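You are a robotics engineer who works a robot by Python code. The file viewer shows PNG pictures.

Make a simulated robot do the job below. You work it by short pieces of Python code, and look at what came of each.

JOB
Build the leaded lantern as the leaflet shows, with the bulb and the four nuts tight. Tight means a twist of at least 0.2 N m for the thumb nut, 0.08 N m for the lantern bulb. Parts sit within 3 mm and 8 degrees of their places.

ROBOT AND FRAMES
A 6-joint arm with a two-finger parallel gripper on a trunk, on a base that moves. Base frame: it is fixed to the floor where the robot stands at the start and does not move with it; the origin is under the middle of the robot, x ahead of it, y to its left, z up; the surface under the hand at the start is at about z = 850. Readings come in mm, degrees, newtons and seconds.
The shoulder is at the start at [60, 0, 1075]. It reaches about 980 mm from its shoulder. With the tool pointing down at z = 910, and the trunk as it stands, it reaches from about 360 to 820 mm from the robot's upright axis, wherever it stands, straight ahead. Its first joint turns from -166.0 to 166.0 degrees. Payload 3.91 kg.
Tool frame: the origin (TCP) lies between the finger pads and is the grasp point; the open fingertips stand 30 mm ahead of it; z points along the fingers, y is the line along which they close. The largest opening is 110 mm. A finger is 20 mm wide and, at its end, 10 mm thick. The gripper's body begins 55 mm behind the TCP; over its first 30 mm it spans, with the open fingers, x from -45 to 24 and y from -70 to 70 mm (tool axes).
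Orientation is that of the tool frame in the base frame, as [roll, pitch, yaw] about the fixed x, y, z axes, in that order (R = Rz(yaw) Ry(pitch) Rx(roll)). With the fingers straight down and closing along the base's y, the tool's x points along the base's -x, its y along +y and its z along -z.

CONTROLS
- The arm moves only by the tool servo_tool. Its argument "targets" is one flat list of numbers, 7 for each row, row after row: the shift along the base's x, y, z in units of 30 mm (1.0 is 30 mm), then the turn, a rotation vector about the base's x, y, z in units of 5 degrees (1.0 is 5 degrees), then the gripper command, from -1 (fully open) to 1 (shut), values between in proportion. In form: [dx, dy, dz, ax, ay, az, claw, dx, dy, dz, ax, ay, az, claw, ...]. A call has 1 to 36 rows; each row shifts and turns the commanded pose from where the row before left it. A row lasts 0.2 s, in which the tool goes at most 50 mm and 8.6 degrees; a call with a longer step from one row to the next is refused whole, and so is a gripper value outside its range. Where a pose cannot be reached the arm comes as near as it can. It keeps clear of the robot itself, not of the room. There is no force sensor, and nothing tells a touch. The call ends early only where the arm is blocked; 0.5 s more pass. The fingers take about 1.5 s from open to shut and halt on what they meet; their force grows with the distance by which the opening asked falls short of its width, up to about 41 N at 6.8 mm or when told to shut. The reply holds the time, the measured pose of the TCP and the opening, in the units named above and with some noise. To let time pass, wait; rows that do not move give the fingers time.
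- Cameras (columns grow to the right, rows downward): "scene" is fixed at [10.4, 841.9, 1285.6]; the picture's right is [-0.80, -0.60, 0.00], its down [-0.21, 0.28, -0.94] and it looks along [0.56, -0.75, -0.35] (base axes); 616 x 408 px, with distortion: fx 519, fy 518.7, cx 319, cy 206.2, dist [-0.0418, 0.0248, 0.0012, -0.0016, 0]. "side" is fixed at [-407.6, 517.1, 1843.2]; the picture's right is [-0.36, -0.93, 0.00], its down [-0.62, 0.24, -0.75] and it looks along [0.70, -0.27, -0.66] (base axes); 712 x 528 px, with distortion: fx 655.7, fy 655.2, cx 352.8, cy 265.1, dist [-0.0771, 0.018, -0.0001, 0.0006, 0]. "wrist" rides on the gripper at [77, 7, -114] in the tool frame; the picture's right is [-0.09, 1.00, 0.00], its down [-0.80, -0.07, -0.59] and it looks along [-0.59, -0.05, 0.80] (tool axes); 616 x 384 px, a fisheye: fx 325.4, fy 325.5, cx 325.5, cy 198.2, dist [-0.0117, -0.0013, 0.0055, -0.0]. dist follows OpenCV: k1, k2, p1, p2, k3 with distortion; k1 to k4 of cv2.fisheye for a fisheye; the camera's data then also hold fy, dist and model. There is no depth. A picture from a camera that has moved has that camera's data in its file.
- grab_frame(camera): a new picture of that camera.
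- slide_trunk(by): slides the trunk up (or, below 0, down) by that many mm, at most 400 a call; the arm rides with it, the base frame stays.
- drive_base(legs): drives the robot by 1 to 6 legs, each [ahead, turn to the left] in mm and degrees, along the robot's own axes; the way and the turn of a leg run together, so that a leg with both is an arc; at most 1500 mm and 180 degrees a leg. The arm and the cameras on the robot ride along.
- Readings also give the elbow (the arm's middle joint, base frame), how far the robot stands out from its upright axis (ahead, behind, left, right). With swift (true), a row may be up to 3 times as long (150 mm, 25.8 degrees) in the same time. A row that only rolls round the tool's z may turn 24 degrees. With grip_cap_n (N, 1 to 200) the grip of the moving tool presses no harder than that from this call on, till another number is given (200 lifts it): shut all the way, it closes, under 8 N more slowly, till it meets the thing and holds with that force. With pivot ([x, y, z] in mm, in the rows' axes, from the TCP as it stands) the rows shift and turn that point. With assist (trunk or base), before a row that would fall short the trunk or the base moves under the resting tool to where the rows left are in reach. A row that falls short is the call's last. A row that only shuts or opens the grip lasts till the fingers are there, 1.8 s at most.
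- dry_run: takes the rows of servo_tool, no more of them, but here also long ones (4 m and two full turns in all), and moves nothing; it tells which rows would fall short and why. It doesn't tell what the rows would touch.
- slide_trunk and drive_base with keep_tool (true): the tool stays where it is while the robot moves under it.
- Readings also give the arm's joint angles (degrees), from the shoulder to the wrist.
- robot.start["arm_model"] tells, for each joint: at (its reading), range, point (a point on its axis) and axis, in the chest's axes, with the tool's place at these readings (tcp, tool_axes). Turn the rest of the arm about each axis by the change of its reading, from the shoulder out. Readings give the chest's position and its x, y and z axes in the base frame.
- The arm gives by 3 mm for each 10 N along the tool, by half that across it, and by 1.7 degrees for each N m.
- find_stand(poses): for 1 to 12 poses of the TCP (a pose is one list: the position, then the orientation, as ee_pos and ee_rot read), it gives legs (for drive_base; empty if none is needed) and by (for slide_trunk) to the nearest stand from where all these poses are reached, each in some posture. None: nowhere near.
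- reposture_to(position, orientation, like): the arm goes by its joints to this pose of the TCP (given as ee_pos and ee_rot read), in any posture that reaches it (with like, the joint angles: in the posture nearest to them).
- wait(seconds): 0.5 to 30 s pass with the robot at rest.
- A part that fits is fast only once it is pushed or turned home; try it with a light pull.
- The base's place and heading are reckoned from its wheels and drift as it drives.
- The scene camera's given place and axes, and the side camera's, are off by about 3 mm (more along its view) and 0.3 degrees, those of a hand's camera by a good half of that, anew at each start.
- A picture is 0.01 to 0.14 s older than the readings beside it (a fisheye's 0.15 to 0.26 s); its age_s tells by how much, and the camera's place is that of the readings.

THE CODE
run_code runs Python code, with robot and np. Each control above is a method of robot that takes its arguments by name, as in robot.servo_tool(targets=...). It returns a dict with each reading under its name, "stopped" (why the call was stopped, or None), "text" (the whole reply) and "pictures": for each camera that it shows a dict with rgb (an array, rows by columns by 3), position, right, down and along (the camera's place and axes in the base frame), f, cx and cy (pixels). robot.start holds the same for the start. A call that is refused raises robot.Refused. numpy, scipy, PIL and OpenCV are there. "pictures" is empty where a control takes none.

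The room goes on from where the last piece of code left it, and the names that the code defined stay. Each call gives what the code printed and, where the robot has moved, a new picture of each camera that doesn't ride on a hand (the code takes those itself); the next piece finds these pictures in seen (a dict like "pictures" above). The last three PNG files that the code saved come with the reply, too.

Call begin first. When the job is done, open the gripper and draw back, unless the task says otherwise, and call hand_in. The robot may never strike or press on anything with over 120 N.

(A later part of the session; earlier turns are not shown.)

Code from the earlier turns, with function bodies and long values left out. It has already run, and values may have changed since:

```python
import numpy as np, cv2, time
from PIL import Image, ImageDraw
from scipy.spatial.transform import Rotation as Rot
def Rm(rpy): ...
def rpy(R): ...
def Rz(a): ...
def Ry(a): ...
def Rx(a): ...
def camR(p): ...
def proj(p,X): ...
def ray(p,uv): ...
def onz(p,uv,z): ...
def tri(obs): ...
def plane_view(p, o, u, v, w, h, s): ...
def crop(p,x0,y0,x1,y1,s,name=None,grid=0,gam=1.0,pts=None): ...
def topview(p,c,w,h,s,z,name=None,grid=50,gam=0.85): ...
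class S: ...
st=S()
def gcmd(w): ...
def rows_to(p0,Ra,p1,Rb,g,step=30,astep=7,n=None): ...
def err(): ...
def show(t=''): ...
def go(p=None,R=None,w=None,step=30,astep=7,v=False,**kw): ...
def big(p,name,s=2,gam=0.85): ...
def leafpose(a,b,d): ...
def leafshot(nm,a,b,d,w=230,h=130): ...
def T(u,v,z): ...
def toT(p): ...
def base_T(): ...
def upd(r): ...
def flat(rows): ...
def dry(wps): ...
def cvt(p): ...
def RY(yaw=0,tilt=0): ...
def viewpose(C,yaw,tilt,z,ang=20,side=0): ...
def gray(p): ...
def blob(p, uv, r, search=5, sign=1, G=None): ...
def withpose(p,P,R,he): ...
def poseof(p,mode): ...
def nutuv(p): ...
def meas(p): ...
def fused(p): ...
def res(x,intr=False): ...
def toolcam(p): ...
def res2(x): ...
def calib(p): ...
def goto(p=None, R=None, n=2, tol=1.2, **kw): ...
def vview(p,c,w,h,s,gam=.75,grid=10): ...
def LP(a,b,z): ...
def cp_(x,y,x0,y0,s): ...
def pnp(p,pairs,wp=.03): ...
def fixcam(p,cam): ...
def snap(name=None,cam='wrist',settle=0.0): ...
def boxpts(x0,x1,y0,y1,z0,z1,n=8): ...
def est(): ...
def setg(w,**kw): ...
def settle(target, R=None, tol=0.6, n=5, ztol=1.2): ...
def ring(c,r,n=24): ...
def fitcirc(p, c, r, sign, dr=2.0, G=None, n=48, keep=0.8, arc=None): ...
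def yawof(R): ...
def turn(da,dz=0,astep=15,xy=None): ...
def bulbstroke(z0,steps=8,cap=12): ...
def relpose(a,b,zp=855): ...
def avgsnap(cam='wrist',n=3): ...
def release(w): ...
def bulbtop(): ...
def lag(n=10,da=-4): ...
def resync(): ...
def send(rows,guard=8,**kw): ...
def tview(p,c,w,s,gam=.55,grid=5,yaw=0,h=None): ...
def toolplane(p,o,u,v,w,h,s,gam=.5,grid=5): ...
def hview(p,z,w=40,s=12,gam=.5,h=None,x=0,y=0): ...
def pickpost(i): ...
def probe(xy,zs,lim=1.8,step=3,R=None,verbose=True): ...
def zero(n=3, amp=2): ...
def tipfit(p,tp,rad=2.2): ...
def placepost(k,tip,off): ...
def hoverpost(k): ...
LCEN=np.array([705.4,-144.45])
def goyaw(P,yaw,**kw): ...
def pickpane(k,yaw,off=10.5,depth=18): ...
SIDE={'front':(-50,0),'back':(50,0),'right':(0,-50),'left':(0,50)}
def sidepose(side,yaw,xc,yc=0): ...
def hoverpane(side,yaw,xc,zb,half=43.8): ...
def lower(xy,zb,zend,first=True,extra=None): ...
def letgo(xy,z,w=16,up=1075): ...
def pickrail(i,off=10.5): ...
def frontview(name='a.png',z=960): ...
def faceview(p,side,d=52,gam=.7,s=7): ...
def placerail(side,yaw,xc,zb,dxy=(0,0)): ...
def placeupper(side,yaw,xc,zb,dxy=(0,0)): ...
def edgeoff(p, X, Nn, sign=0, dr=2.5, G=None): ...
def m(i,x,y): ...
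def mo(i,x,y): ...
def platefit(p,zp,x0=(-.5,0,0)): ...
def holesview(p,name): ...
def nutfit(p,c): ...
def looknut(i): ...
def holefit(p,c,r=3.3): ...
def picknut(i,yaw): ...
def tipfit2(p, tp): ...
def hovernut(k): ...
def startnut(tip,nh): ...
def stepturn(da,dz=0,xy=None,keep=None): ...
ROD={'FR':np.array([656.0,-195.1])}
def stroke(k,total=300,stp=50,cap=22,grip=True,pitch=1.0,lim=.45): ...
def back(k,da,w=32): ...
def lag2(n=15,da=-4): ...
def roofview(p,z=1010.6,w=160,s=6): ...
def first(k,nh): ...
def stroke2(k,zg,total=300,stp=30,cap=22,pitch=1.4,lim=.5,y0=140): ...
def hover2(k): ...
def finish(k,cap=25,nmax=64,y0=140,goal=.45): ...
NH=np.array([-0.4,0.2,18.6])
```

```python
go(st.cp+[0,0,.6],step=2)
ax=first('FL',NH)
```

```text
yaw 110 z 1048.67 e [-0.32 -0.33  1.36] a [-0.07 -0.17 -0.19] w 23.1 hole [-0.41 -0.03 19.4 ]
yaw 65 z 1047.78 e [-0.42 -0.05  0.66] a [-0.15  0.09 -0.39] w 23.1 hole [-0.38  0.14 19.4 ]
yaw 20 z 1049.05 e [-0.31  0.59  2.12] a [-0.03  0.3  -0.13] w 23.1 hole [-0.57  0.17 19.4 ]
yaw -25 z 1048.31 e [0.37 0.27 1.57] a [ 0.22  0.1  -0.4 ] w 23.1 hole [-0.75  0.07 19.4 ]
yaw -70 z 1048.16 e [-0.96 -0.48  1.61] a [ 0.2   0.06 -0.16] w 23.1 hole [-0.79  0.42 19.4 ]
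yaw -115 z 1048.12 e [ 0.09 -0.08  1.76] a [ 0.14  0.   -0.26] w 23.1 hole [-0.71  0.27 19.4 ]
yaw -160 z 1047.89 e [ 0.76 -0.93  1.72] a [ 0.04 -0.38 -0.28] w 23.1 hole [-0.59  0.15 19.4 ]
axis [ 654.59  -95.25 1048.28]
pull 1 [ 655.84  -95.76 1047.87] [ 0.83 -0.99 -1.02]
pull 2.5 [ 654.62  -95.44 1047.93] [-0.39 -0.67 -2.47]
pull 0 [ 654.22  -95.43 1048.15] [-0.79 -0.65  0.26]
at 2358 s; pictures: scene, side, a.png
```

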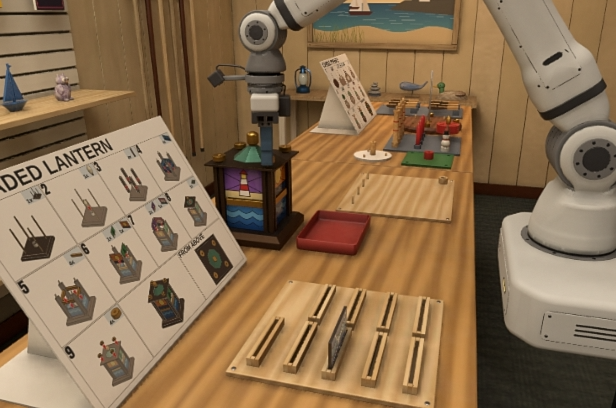

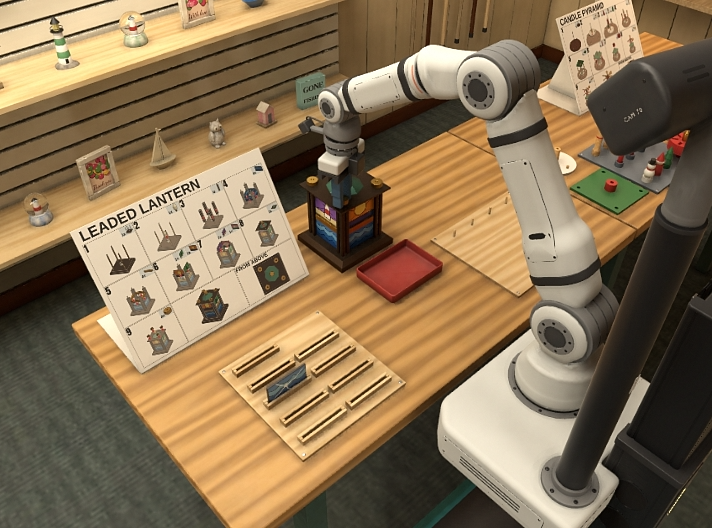

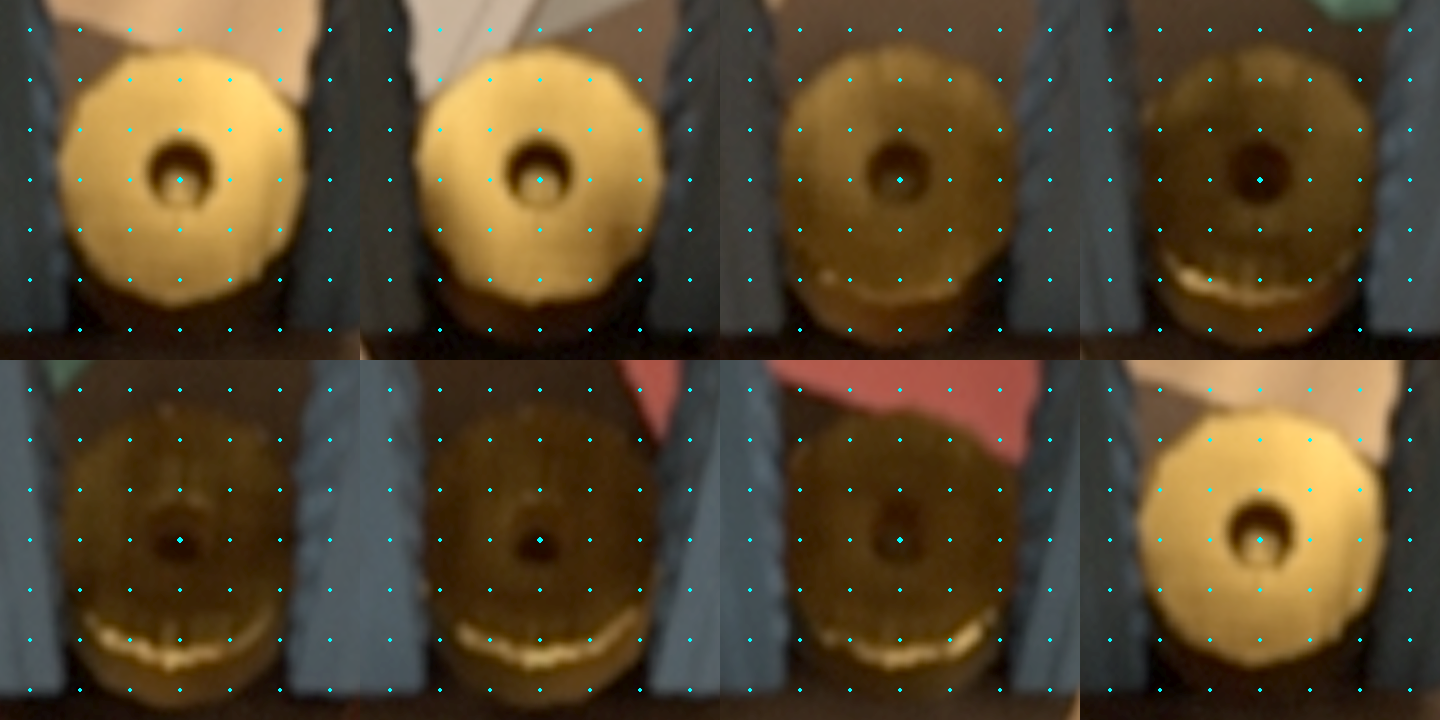

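```python
ROD['FL']=np.array([654.65,-95.2])
for zg in (1046.8,1045.6,1044.6,1044.0):
    if not stroke2('FL',zg,stp=30 if zg>1044.2 else 20,lim=.7): break
```

```text
grip [ 654.68  -95.42 1046.88] 25.1
z [1047.7 1046.9 1046.6 1046.6 1046.7 1047.  1046.4 1046.6 1046.5 1046.3] 
lag [-0.02 -0.08 -0.13 -0.17 -0.19 -0.21 -0.16 -0.15  0.08 -0.01] 
w [25.1 25.1 25.1 25.1 25.  25.  25.  25.  25.  25. ] 
mean xy [654.49 -94.78]
grip [ 655.15  -94.38 1045.61] 24.9
z [1045.3 1045.5 1045.2 1045.6 1046.  1044.6 1044.3 1045.  1044.1 1044.1] 
lag [-0.24 -0.03 -0.23  0.26  0.27  0.09  0.34  0.22  0.13  0.1 ] 
w [24.9 24.7 23.5 23.5 23.5 23.5 23.5 23.5 23.5 23.5] 
mean xy [654.74 -95.38]
grip [ 654.14  -95.3  1043.73] 24.6
z [1044.8 1044.2 1043.5 1043.9 1044.3 1043.4 1043.7 1043.6 1043.9 1043.8] 
lag [-0.01 -0.13 -0.16 -0.01 -0.32 -0.09 -0.1  -0.15  0.02 -0.2 ] 
w [24.6 24.6 24.6 24.6 24.6 24.6 24.6 24.6 24.6 24.6] 
mean xy [654.54 -95.09]
grip [ 654.05  -94.85 1043.11] 24.8
z [1043.  1042.9 1042.7 1042.2 1042.9 1043.1 1042.6 1042.7 1043.4 1042.6 1042.8 1042.6 1042.8 1041.8 1041.8] 
lag [-0.   -0.06  0.04 -0.29  0.15  0.07 -0.02 -0.19 -0.19 -0.21  0.02 -0.15 -0.03  0.28  0.28] 
w [24.8 24.8 24.8 24.7 23.5 23.5 23.5 23.5 23.5 23.5 23.5 23.5 23.5 23.5 23.5] 
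mean xy [654.46 -95.12]
at 2456 s; pictures: scene, side, a.png
```

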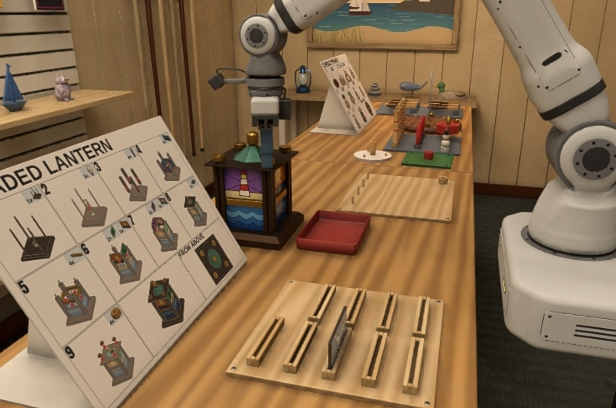

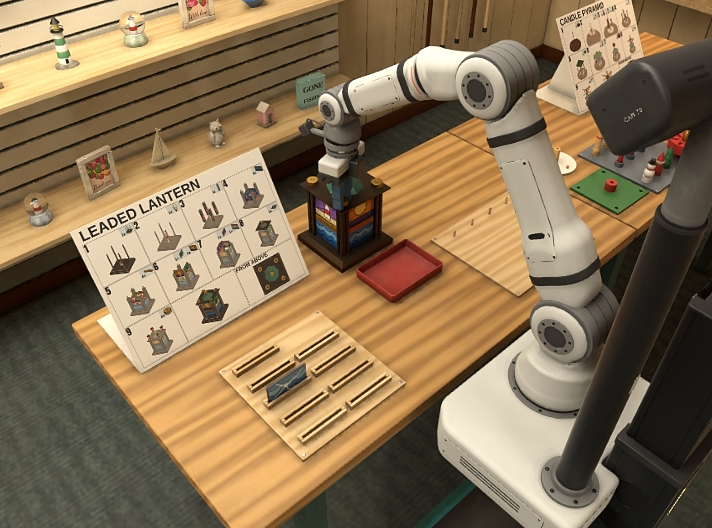

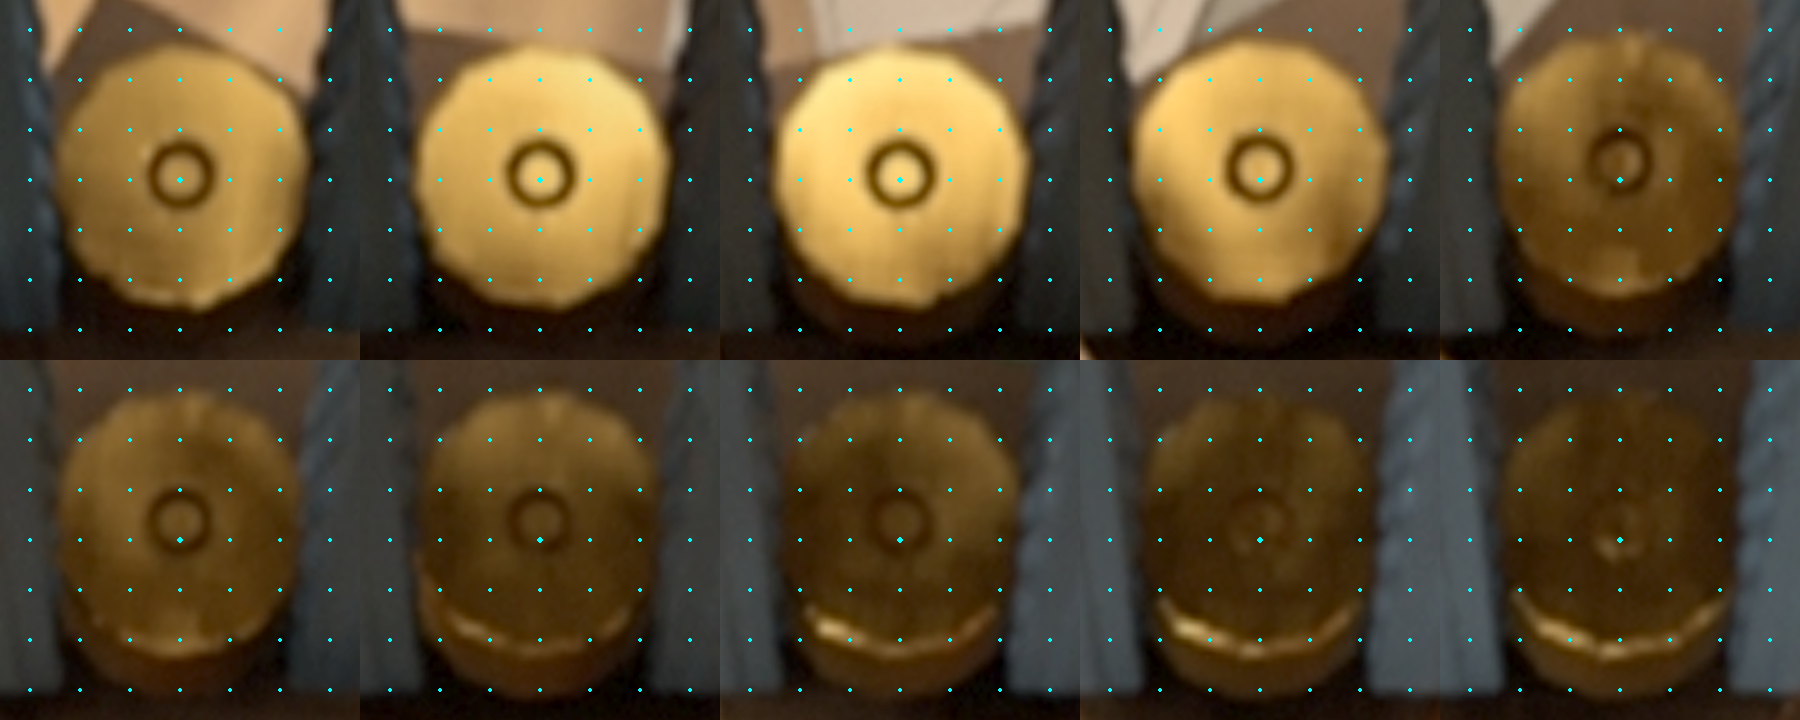

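```python
o,K=finish('FL',cap=27)
```

```text
[ 0.09 -0.09  0.07 -0.04  0.1  -0.17 -0.   -0.09  0.   -0.16] [32.5 32.5 32.5 32.5 32.5 32.5 32.5 32.5 32.5 32.5] mean -0.031 +- 0.029
torque [ 0.36  0.09  0.39  0.27  0.16  0.36  0.21  0.43  0.22  0.19  0.21  0.18  0.2   0.43  0.16  0.22  0.27  0.02 -0.07 -0.05  0.29  0.25  0.43  0.25  0.38  0.32
  0.39  0.41  0.35  0.32  0.48  0.34  0.37  0.38  0.42  0.49  0.58  0.56] 
w [24.2 24.2 24.2 24.2 24.2 24.2 24.2 24.2 24.2 24.2 24.2 24.5 24.5 25.1 25.1 25.1 25.  24.5 24.  23.5 23.2 23.1 23.1 23.1 23.1 23.1 23.1 23.2 23.2 23.2 23.2
 23.2 23.2 23.2 23.2 23.2 23.6 23.6] last5 0.4871178386312594 yaw -51.99999999999996 [ 654.72  -94.58 1043.33]
at 2490 s; pictures: scene, side
```

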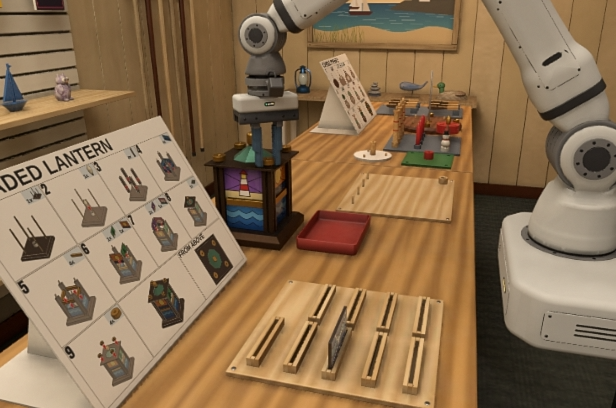

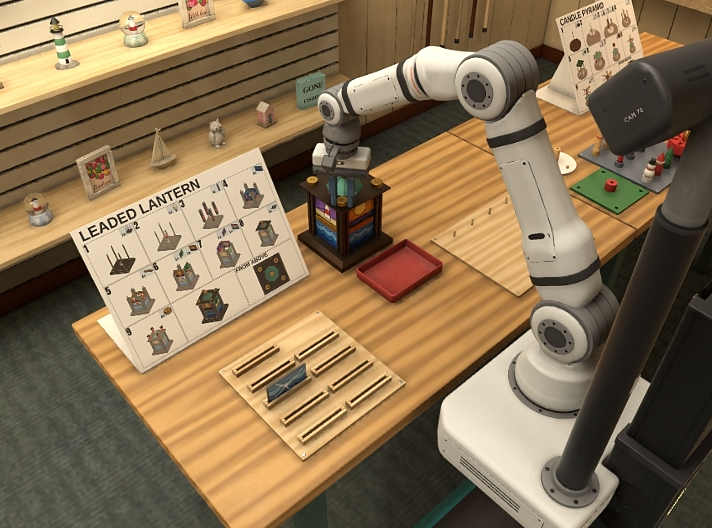

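```python
setg(32);go([st.cp[0],st.cp[1],1075],step=8,grip_cap_n=200);go([st.cp[0],st.cp[1],1115])
goyaw([*ROD['FR'],1115],120);go([*ROD['FR'],1062],step=15);print(zero(3,1.5));go([*ROD['FR'],1043.8],step=4);p=avgsnap(n=2);print(p['P'],holefit(toolcam(p),[0,0,19.8]))
zero(3,1)
b=lag2(10,-4)[:,0].mean()
p0=avgsnap(n=2)
setg(0,grip_cap_n=25);o=[];wmin=99
for i in range(26):
    turn(-4,0,4);p=snap();e=Rot.from_matrix(p['R']@st.cR.T).as_rotvec(degrees=True)[2];o.append(((e-b)/1.7,st.w))
    wmin=min(wmin,st.w);t3=np.mean([x[0] for x in o[-3:]])
    if i>=4 and t3>.3 and wmin<23.7 and st.w>wmin+.4: break
o=np.array(o);print('torque',o[:,0],'\nw',o[:,1],yawof(st.cR))
setg(32);p1=avgsnap(n=2)
Image.fromarray(np.hstack([tview(p,np.r_[ROD['FR'],1024],36,16,.7) for p in (p0,p1)])).save('a.png')
```

```text
(array([-0.5 , -1.07, -0.75]), array([0.18, 0.01, 0.04]))
[ 654.84 -194.11 1045.05] (array([ 0.7,  0.3, 19.8]), np.float64(3.445046057548515), np.float64(0.0383833193705294), np.float64(1.0))
[ 0.07  0.09  0.18 -0.04  0.31  0.29  0.23  0.    0.08  0.19] [32.6 32.6 32.6 32.6 32.6 32.6 32.6 32.6 32.6 32.6] mean 0.139 +- 0.036
torque [ 0.2   0.42  0.15  0.11  0.28  0.2   0.03 -0.06 -0.13  0.3   0.51  0.43  0.33] 
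w [24.2 24.4 24.8 24.9 25.  24.6 24.5 24.3 23.6 23.4 23.5 23.7 24.2] 28.000000000003542
at 2527 s; pictures: scene, side, a.png
```

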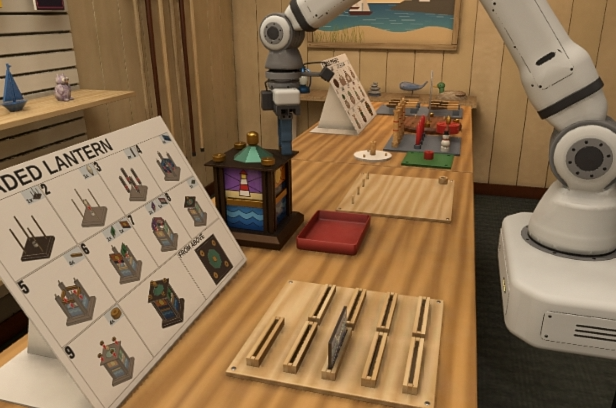

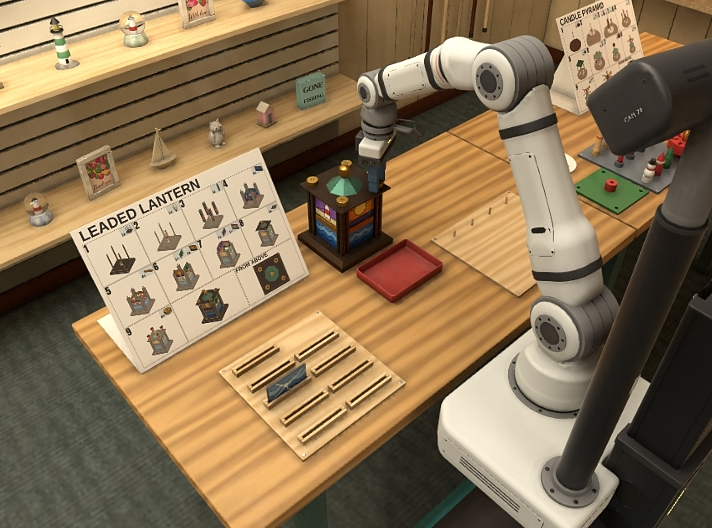

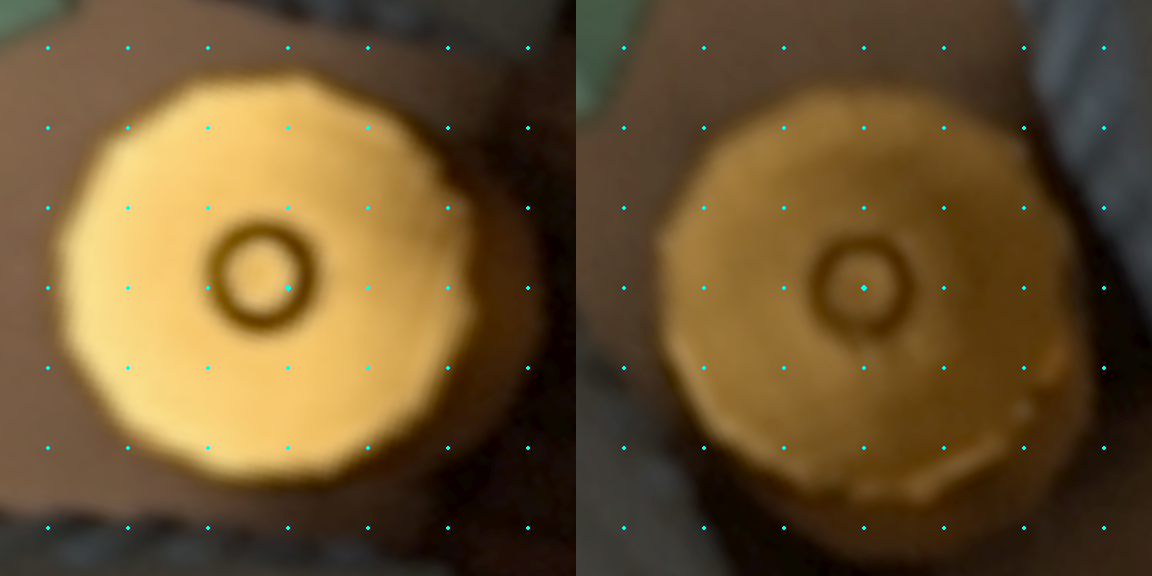

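```python
go([st.cp[0],st.cp[1],1075],step=8,grip_cap_n=200);go([st.cp[0],st.cp[1],1140])
goyaw([740,-144,1140],0,w=110);p=avgsnap(n=3);big(p,'a.png')
s1=avgsnap('scene',4);s2=avgsnap('side',4)
A=crop(s1,195,115,315,255,7,None,0,.75);B=crop(s2,285,145,405,285,7,None,0,.75)
Image.fromarray(np.hstack([np.array(A),np.array(B)])).save('b.png')
Image.fromarray(tview(p,np.r_[LCEN[:2],1024],170,6,.7)).save('c.png')
```

```text
at 2536 s; pictures: scene, side, a.png, b.png, c.png
```

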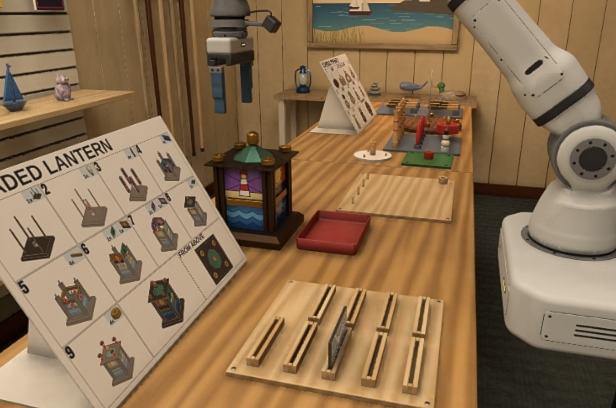

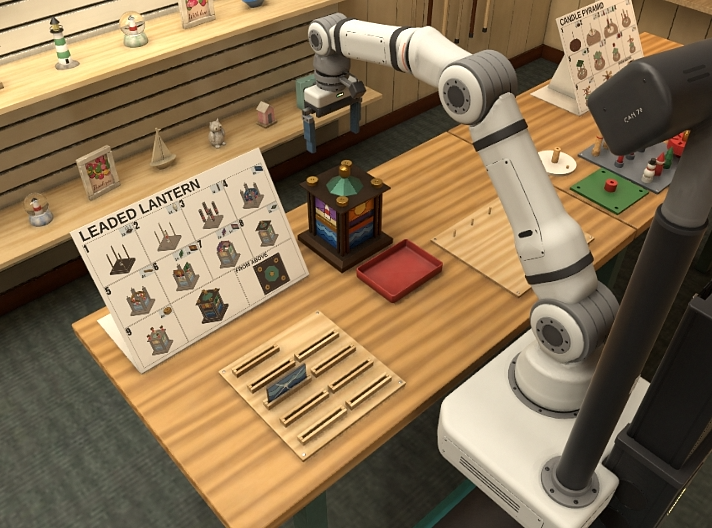

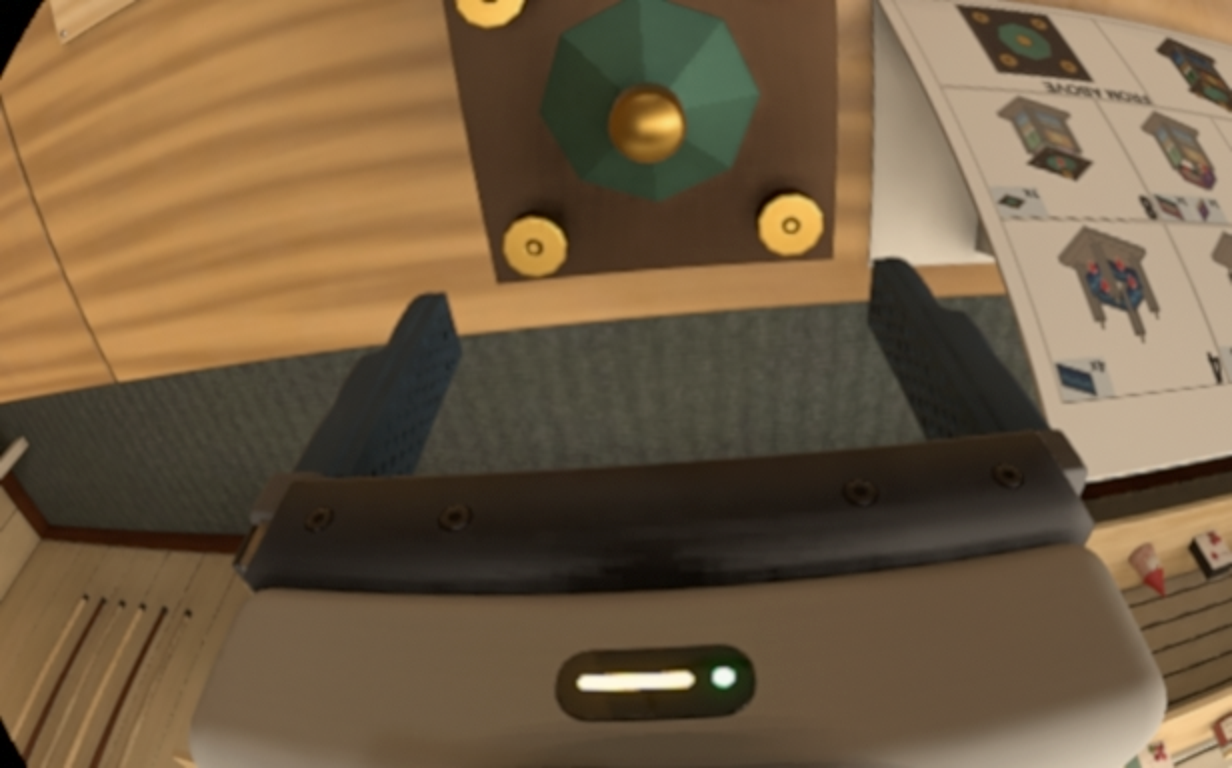

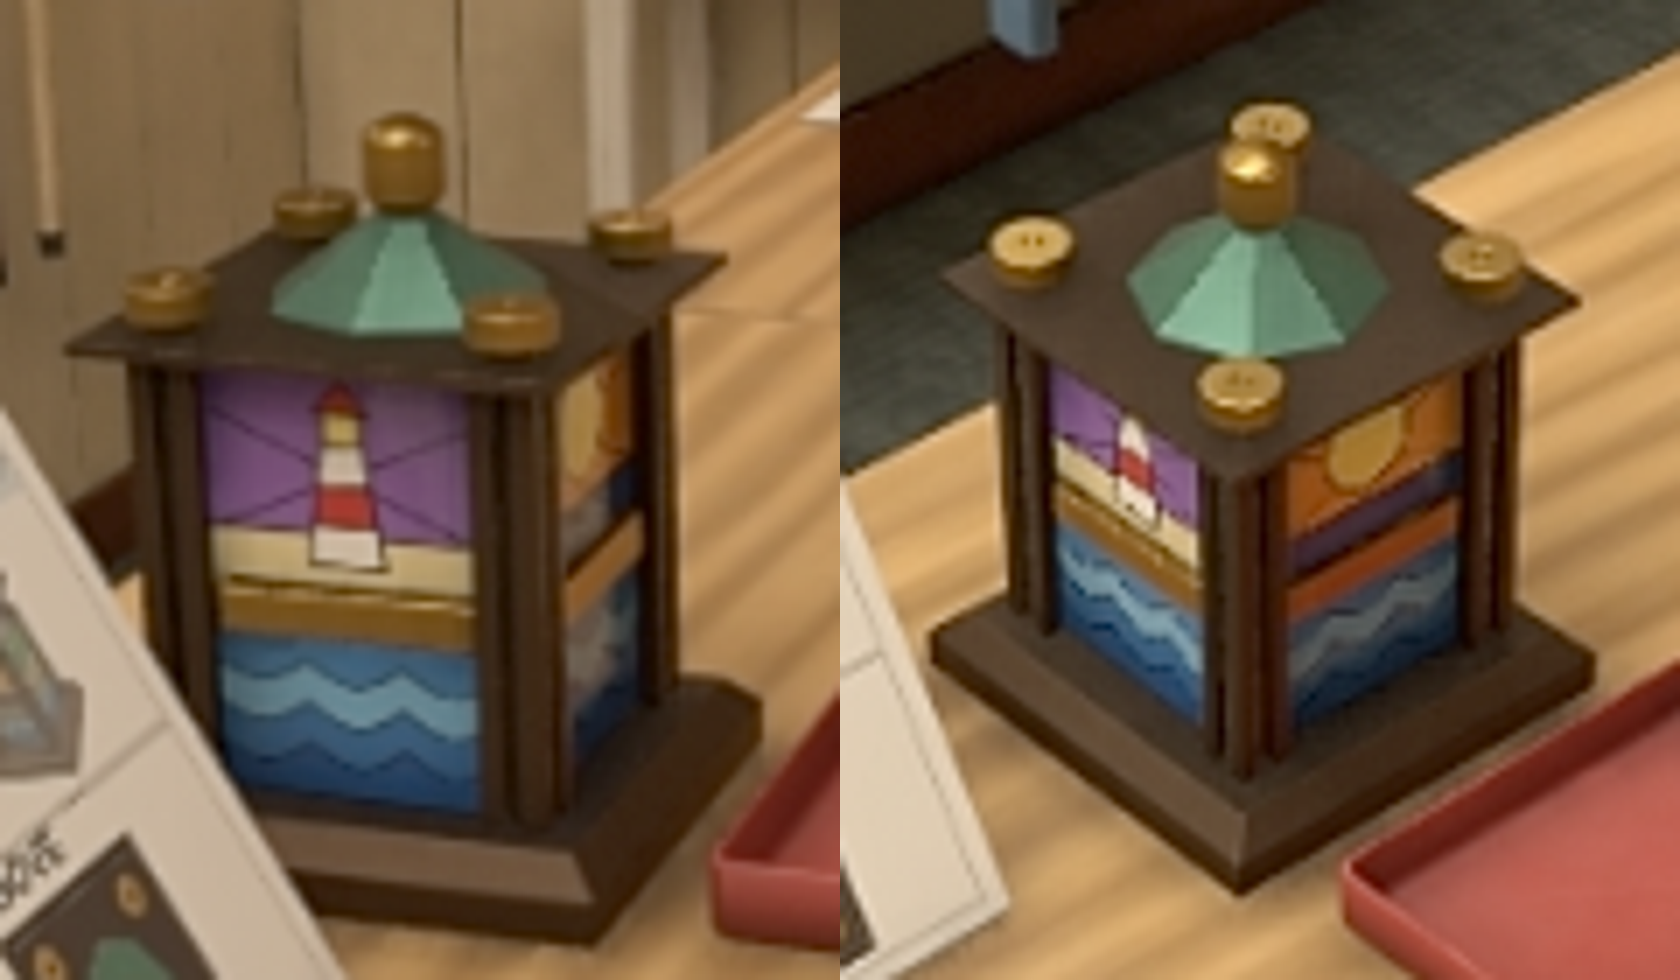

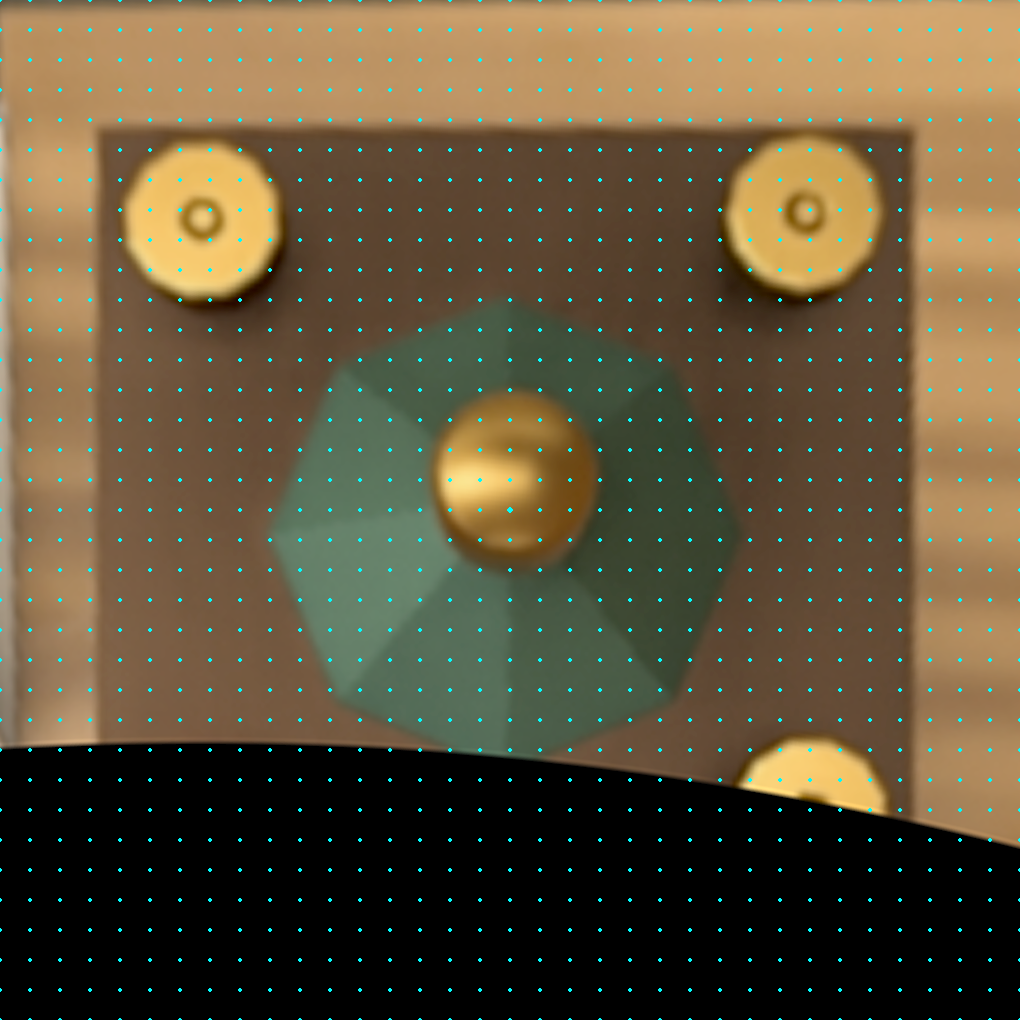

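```python
go([740,-280,1150],RY(60),step=30)
goto([775,-270,1110],RY(125),step=20);p=avgsnap(n=3);big(p,'a.png')
Image.fromarray(np.hstack([np.array(faceview(p,s,s=6)) for s in SIDE if s[0] in 'rRbB'])).save('b.png');print(SIDE)
```

```text
{'front': (-50, 0), 'back': (50, 0), 'right': (0, -50), 'left': (0, 50)}
at 2542 s; pictures: scene, side, a.png, b.png
```

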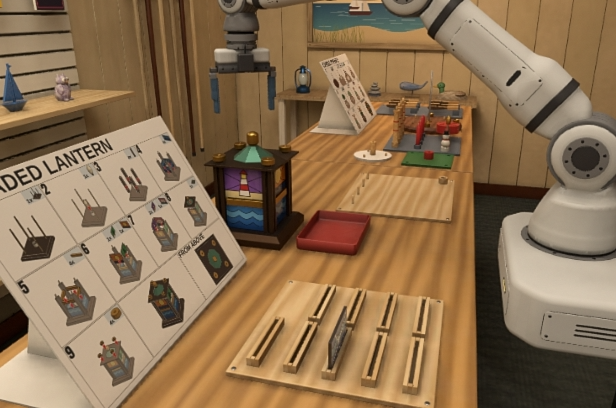

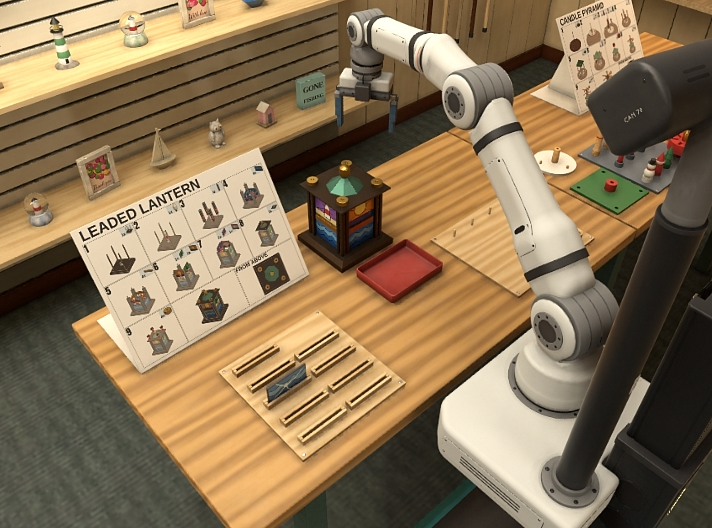

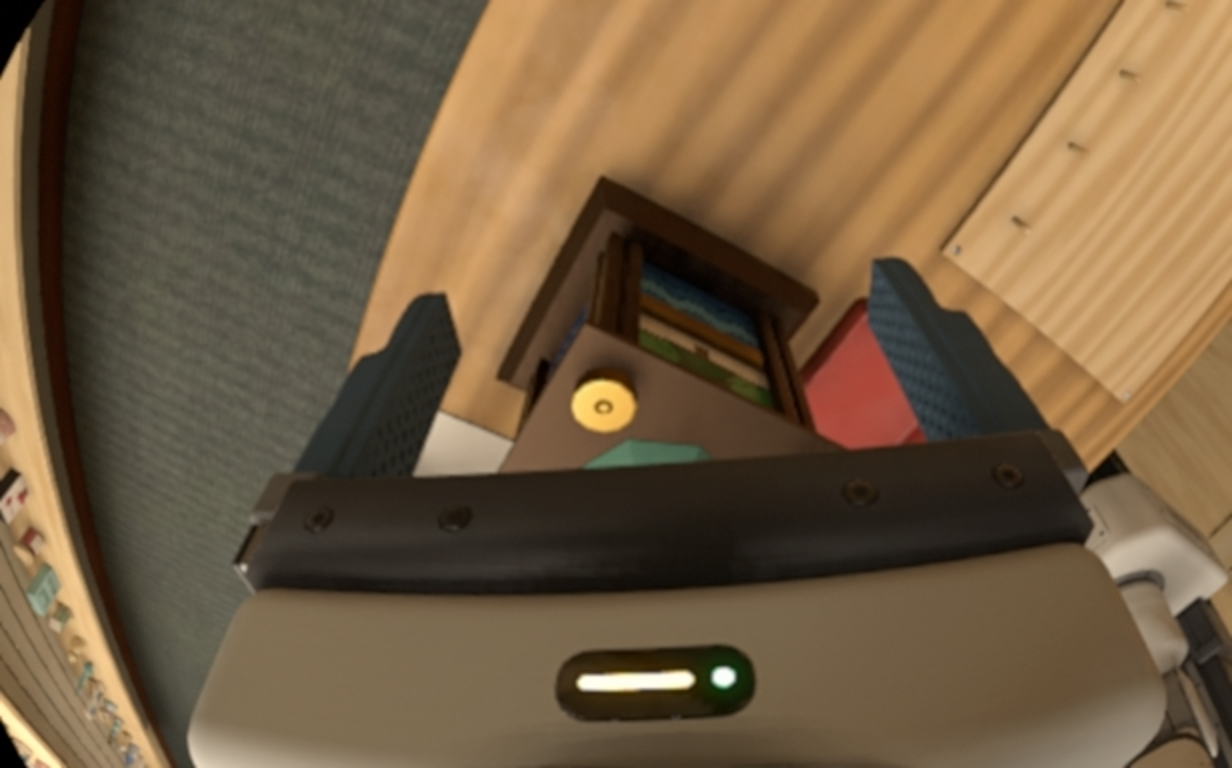

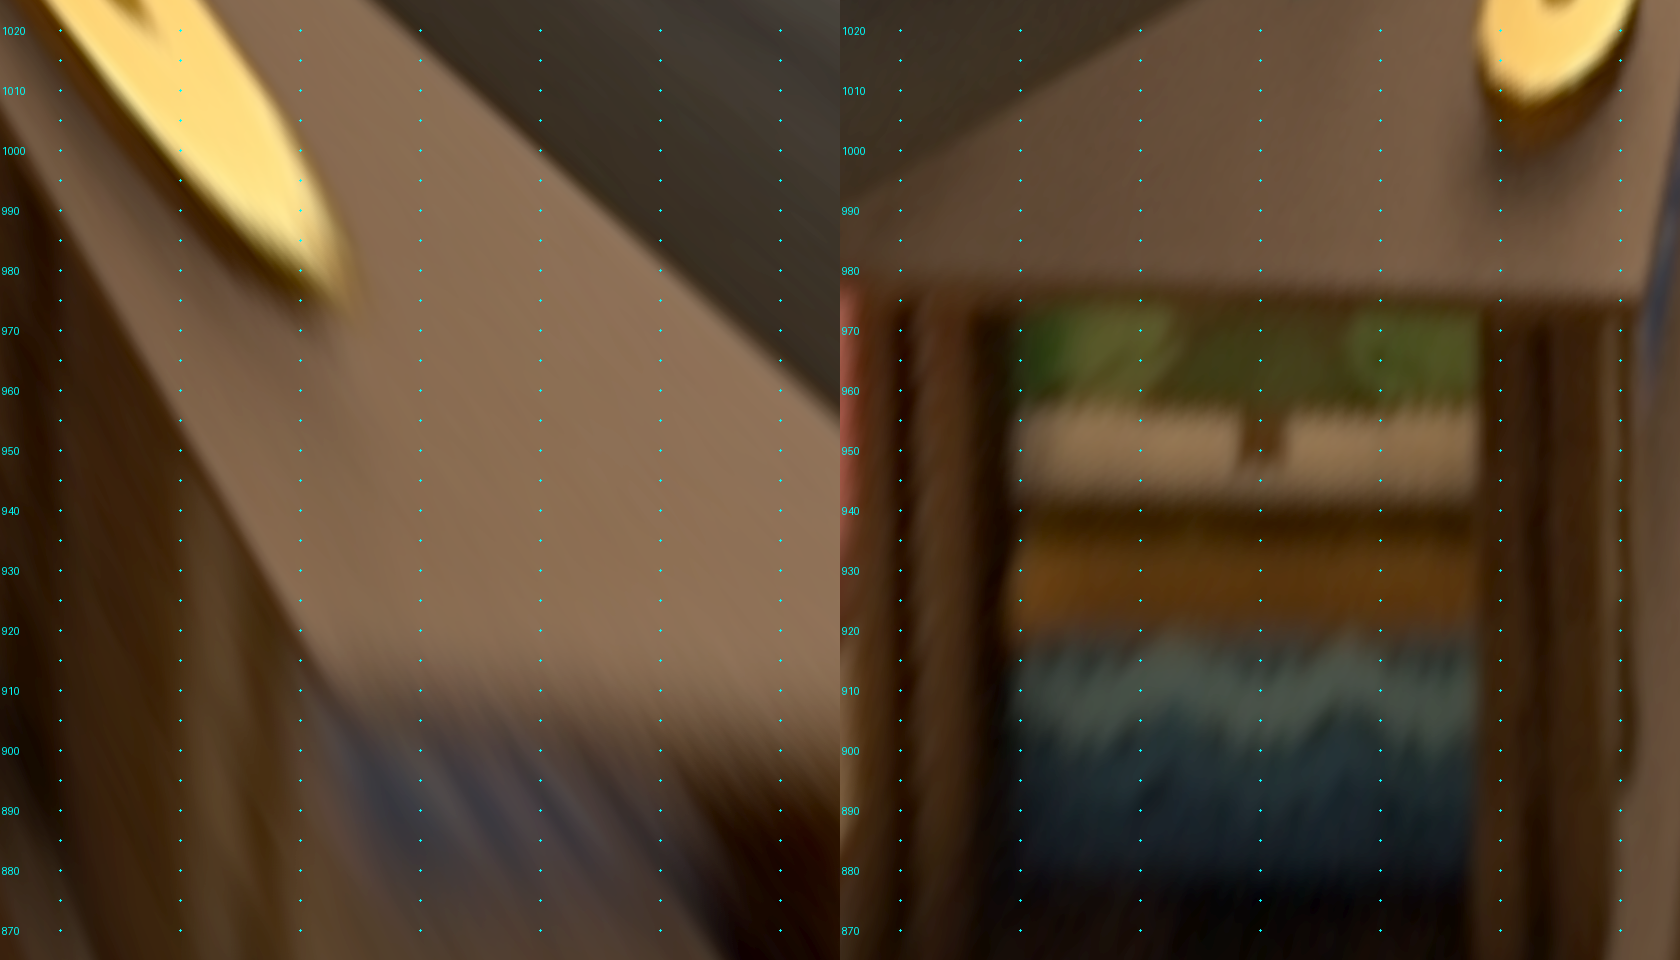

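```python
go([640,-290,1170],RY(60),step=30);go([500,-200,1170],RY(0),step=30);show()
s1=avgsnap('scene',4);s2=avgsnap('side',4)
a0=robot.start['pictures']
Image.fromarray(np.vstack([np.hstack([a0['scene']['rgb'],s1['rgb'].astype(np.uint8)]),np.hstack([a0['side']['rgb'][:, 48:664],s2['rgb'].astype(np.uint8)[:, 48:664]])])).save('a.png')
crop(s2,65,140,320,380,5,'b.png',0,.9);crop(s1,0,110,255,408,4,'c.png',0,.9)
```

```text
p [ 500.02 -200.81 1169.4 ] e [ 0.02 -0.81 -0.6 ] a [-0.1 -0.1  0.1] w 109.6 q [ 12   1   0 111   0  68 -11] t 2546.8
at 2551 s; pictures: scene, side, a.png, b.png, c.png
```

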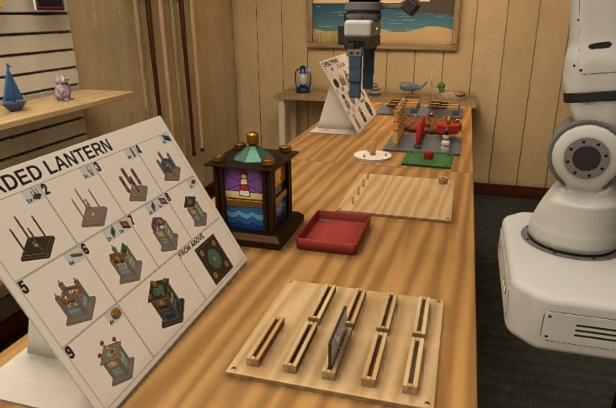

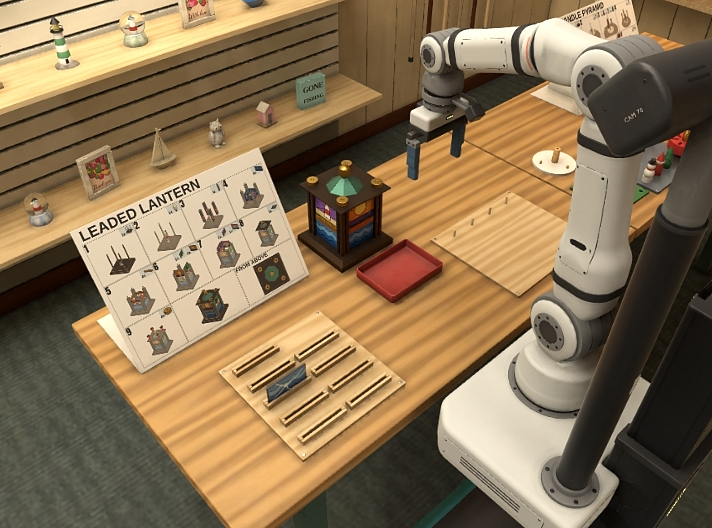

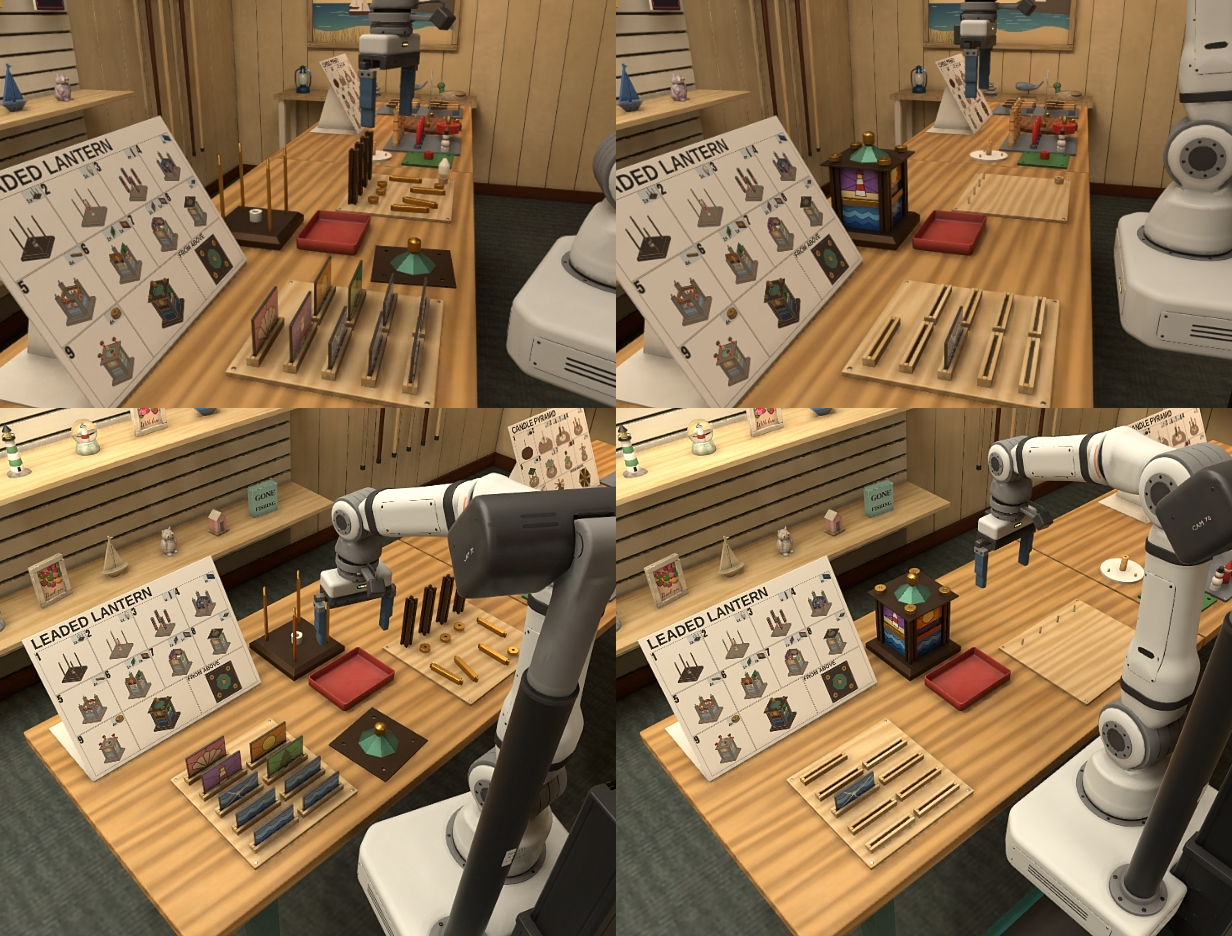

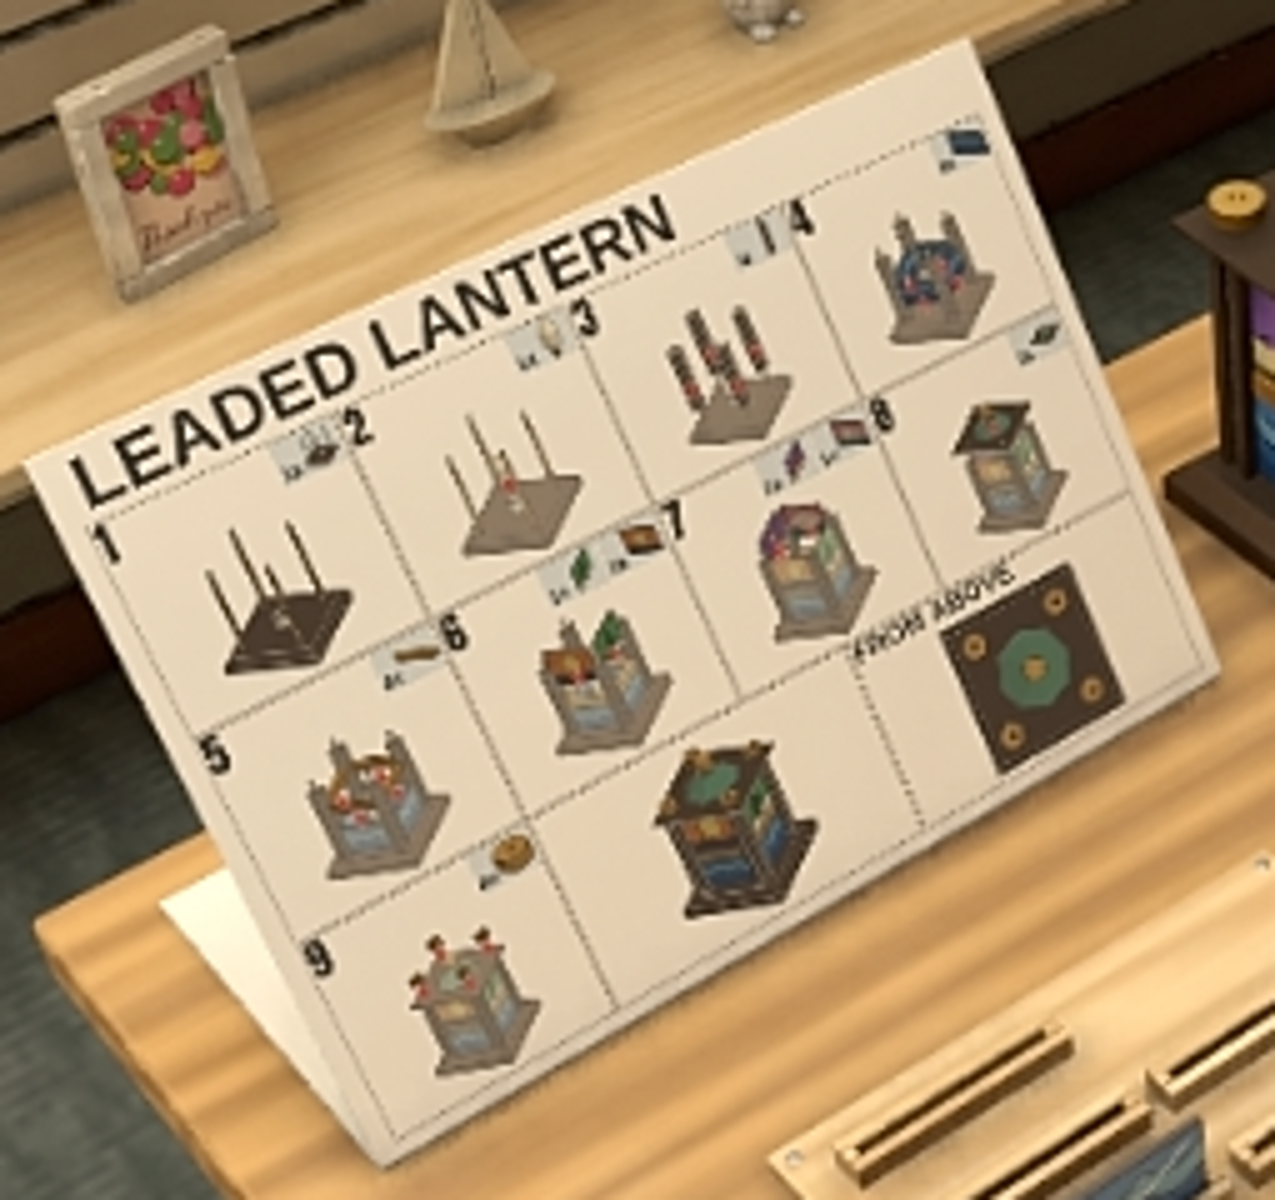

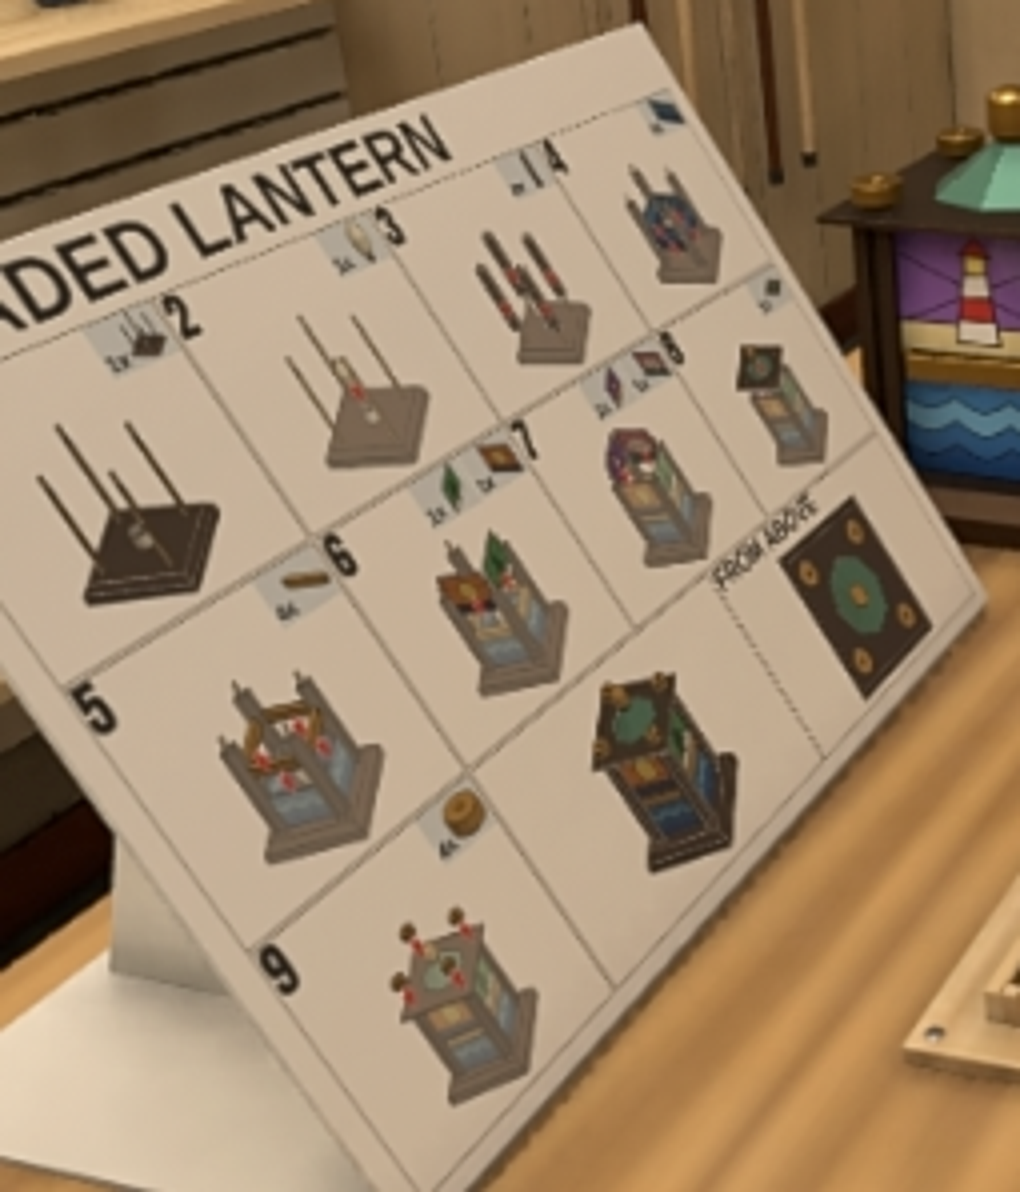

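Request:
hand_in()

```text
Handed in.
```

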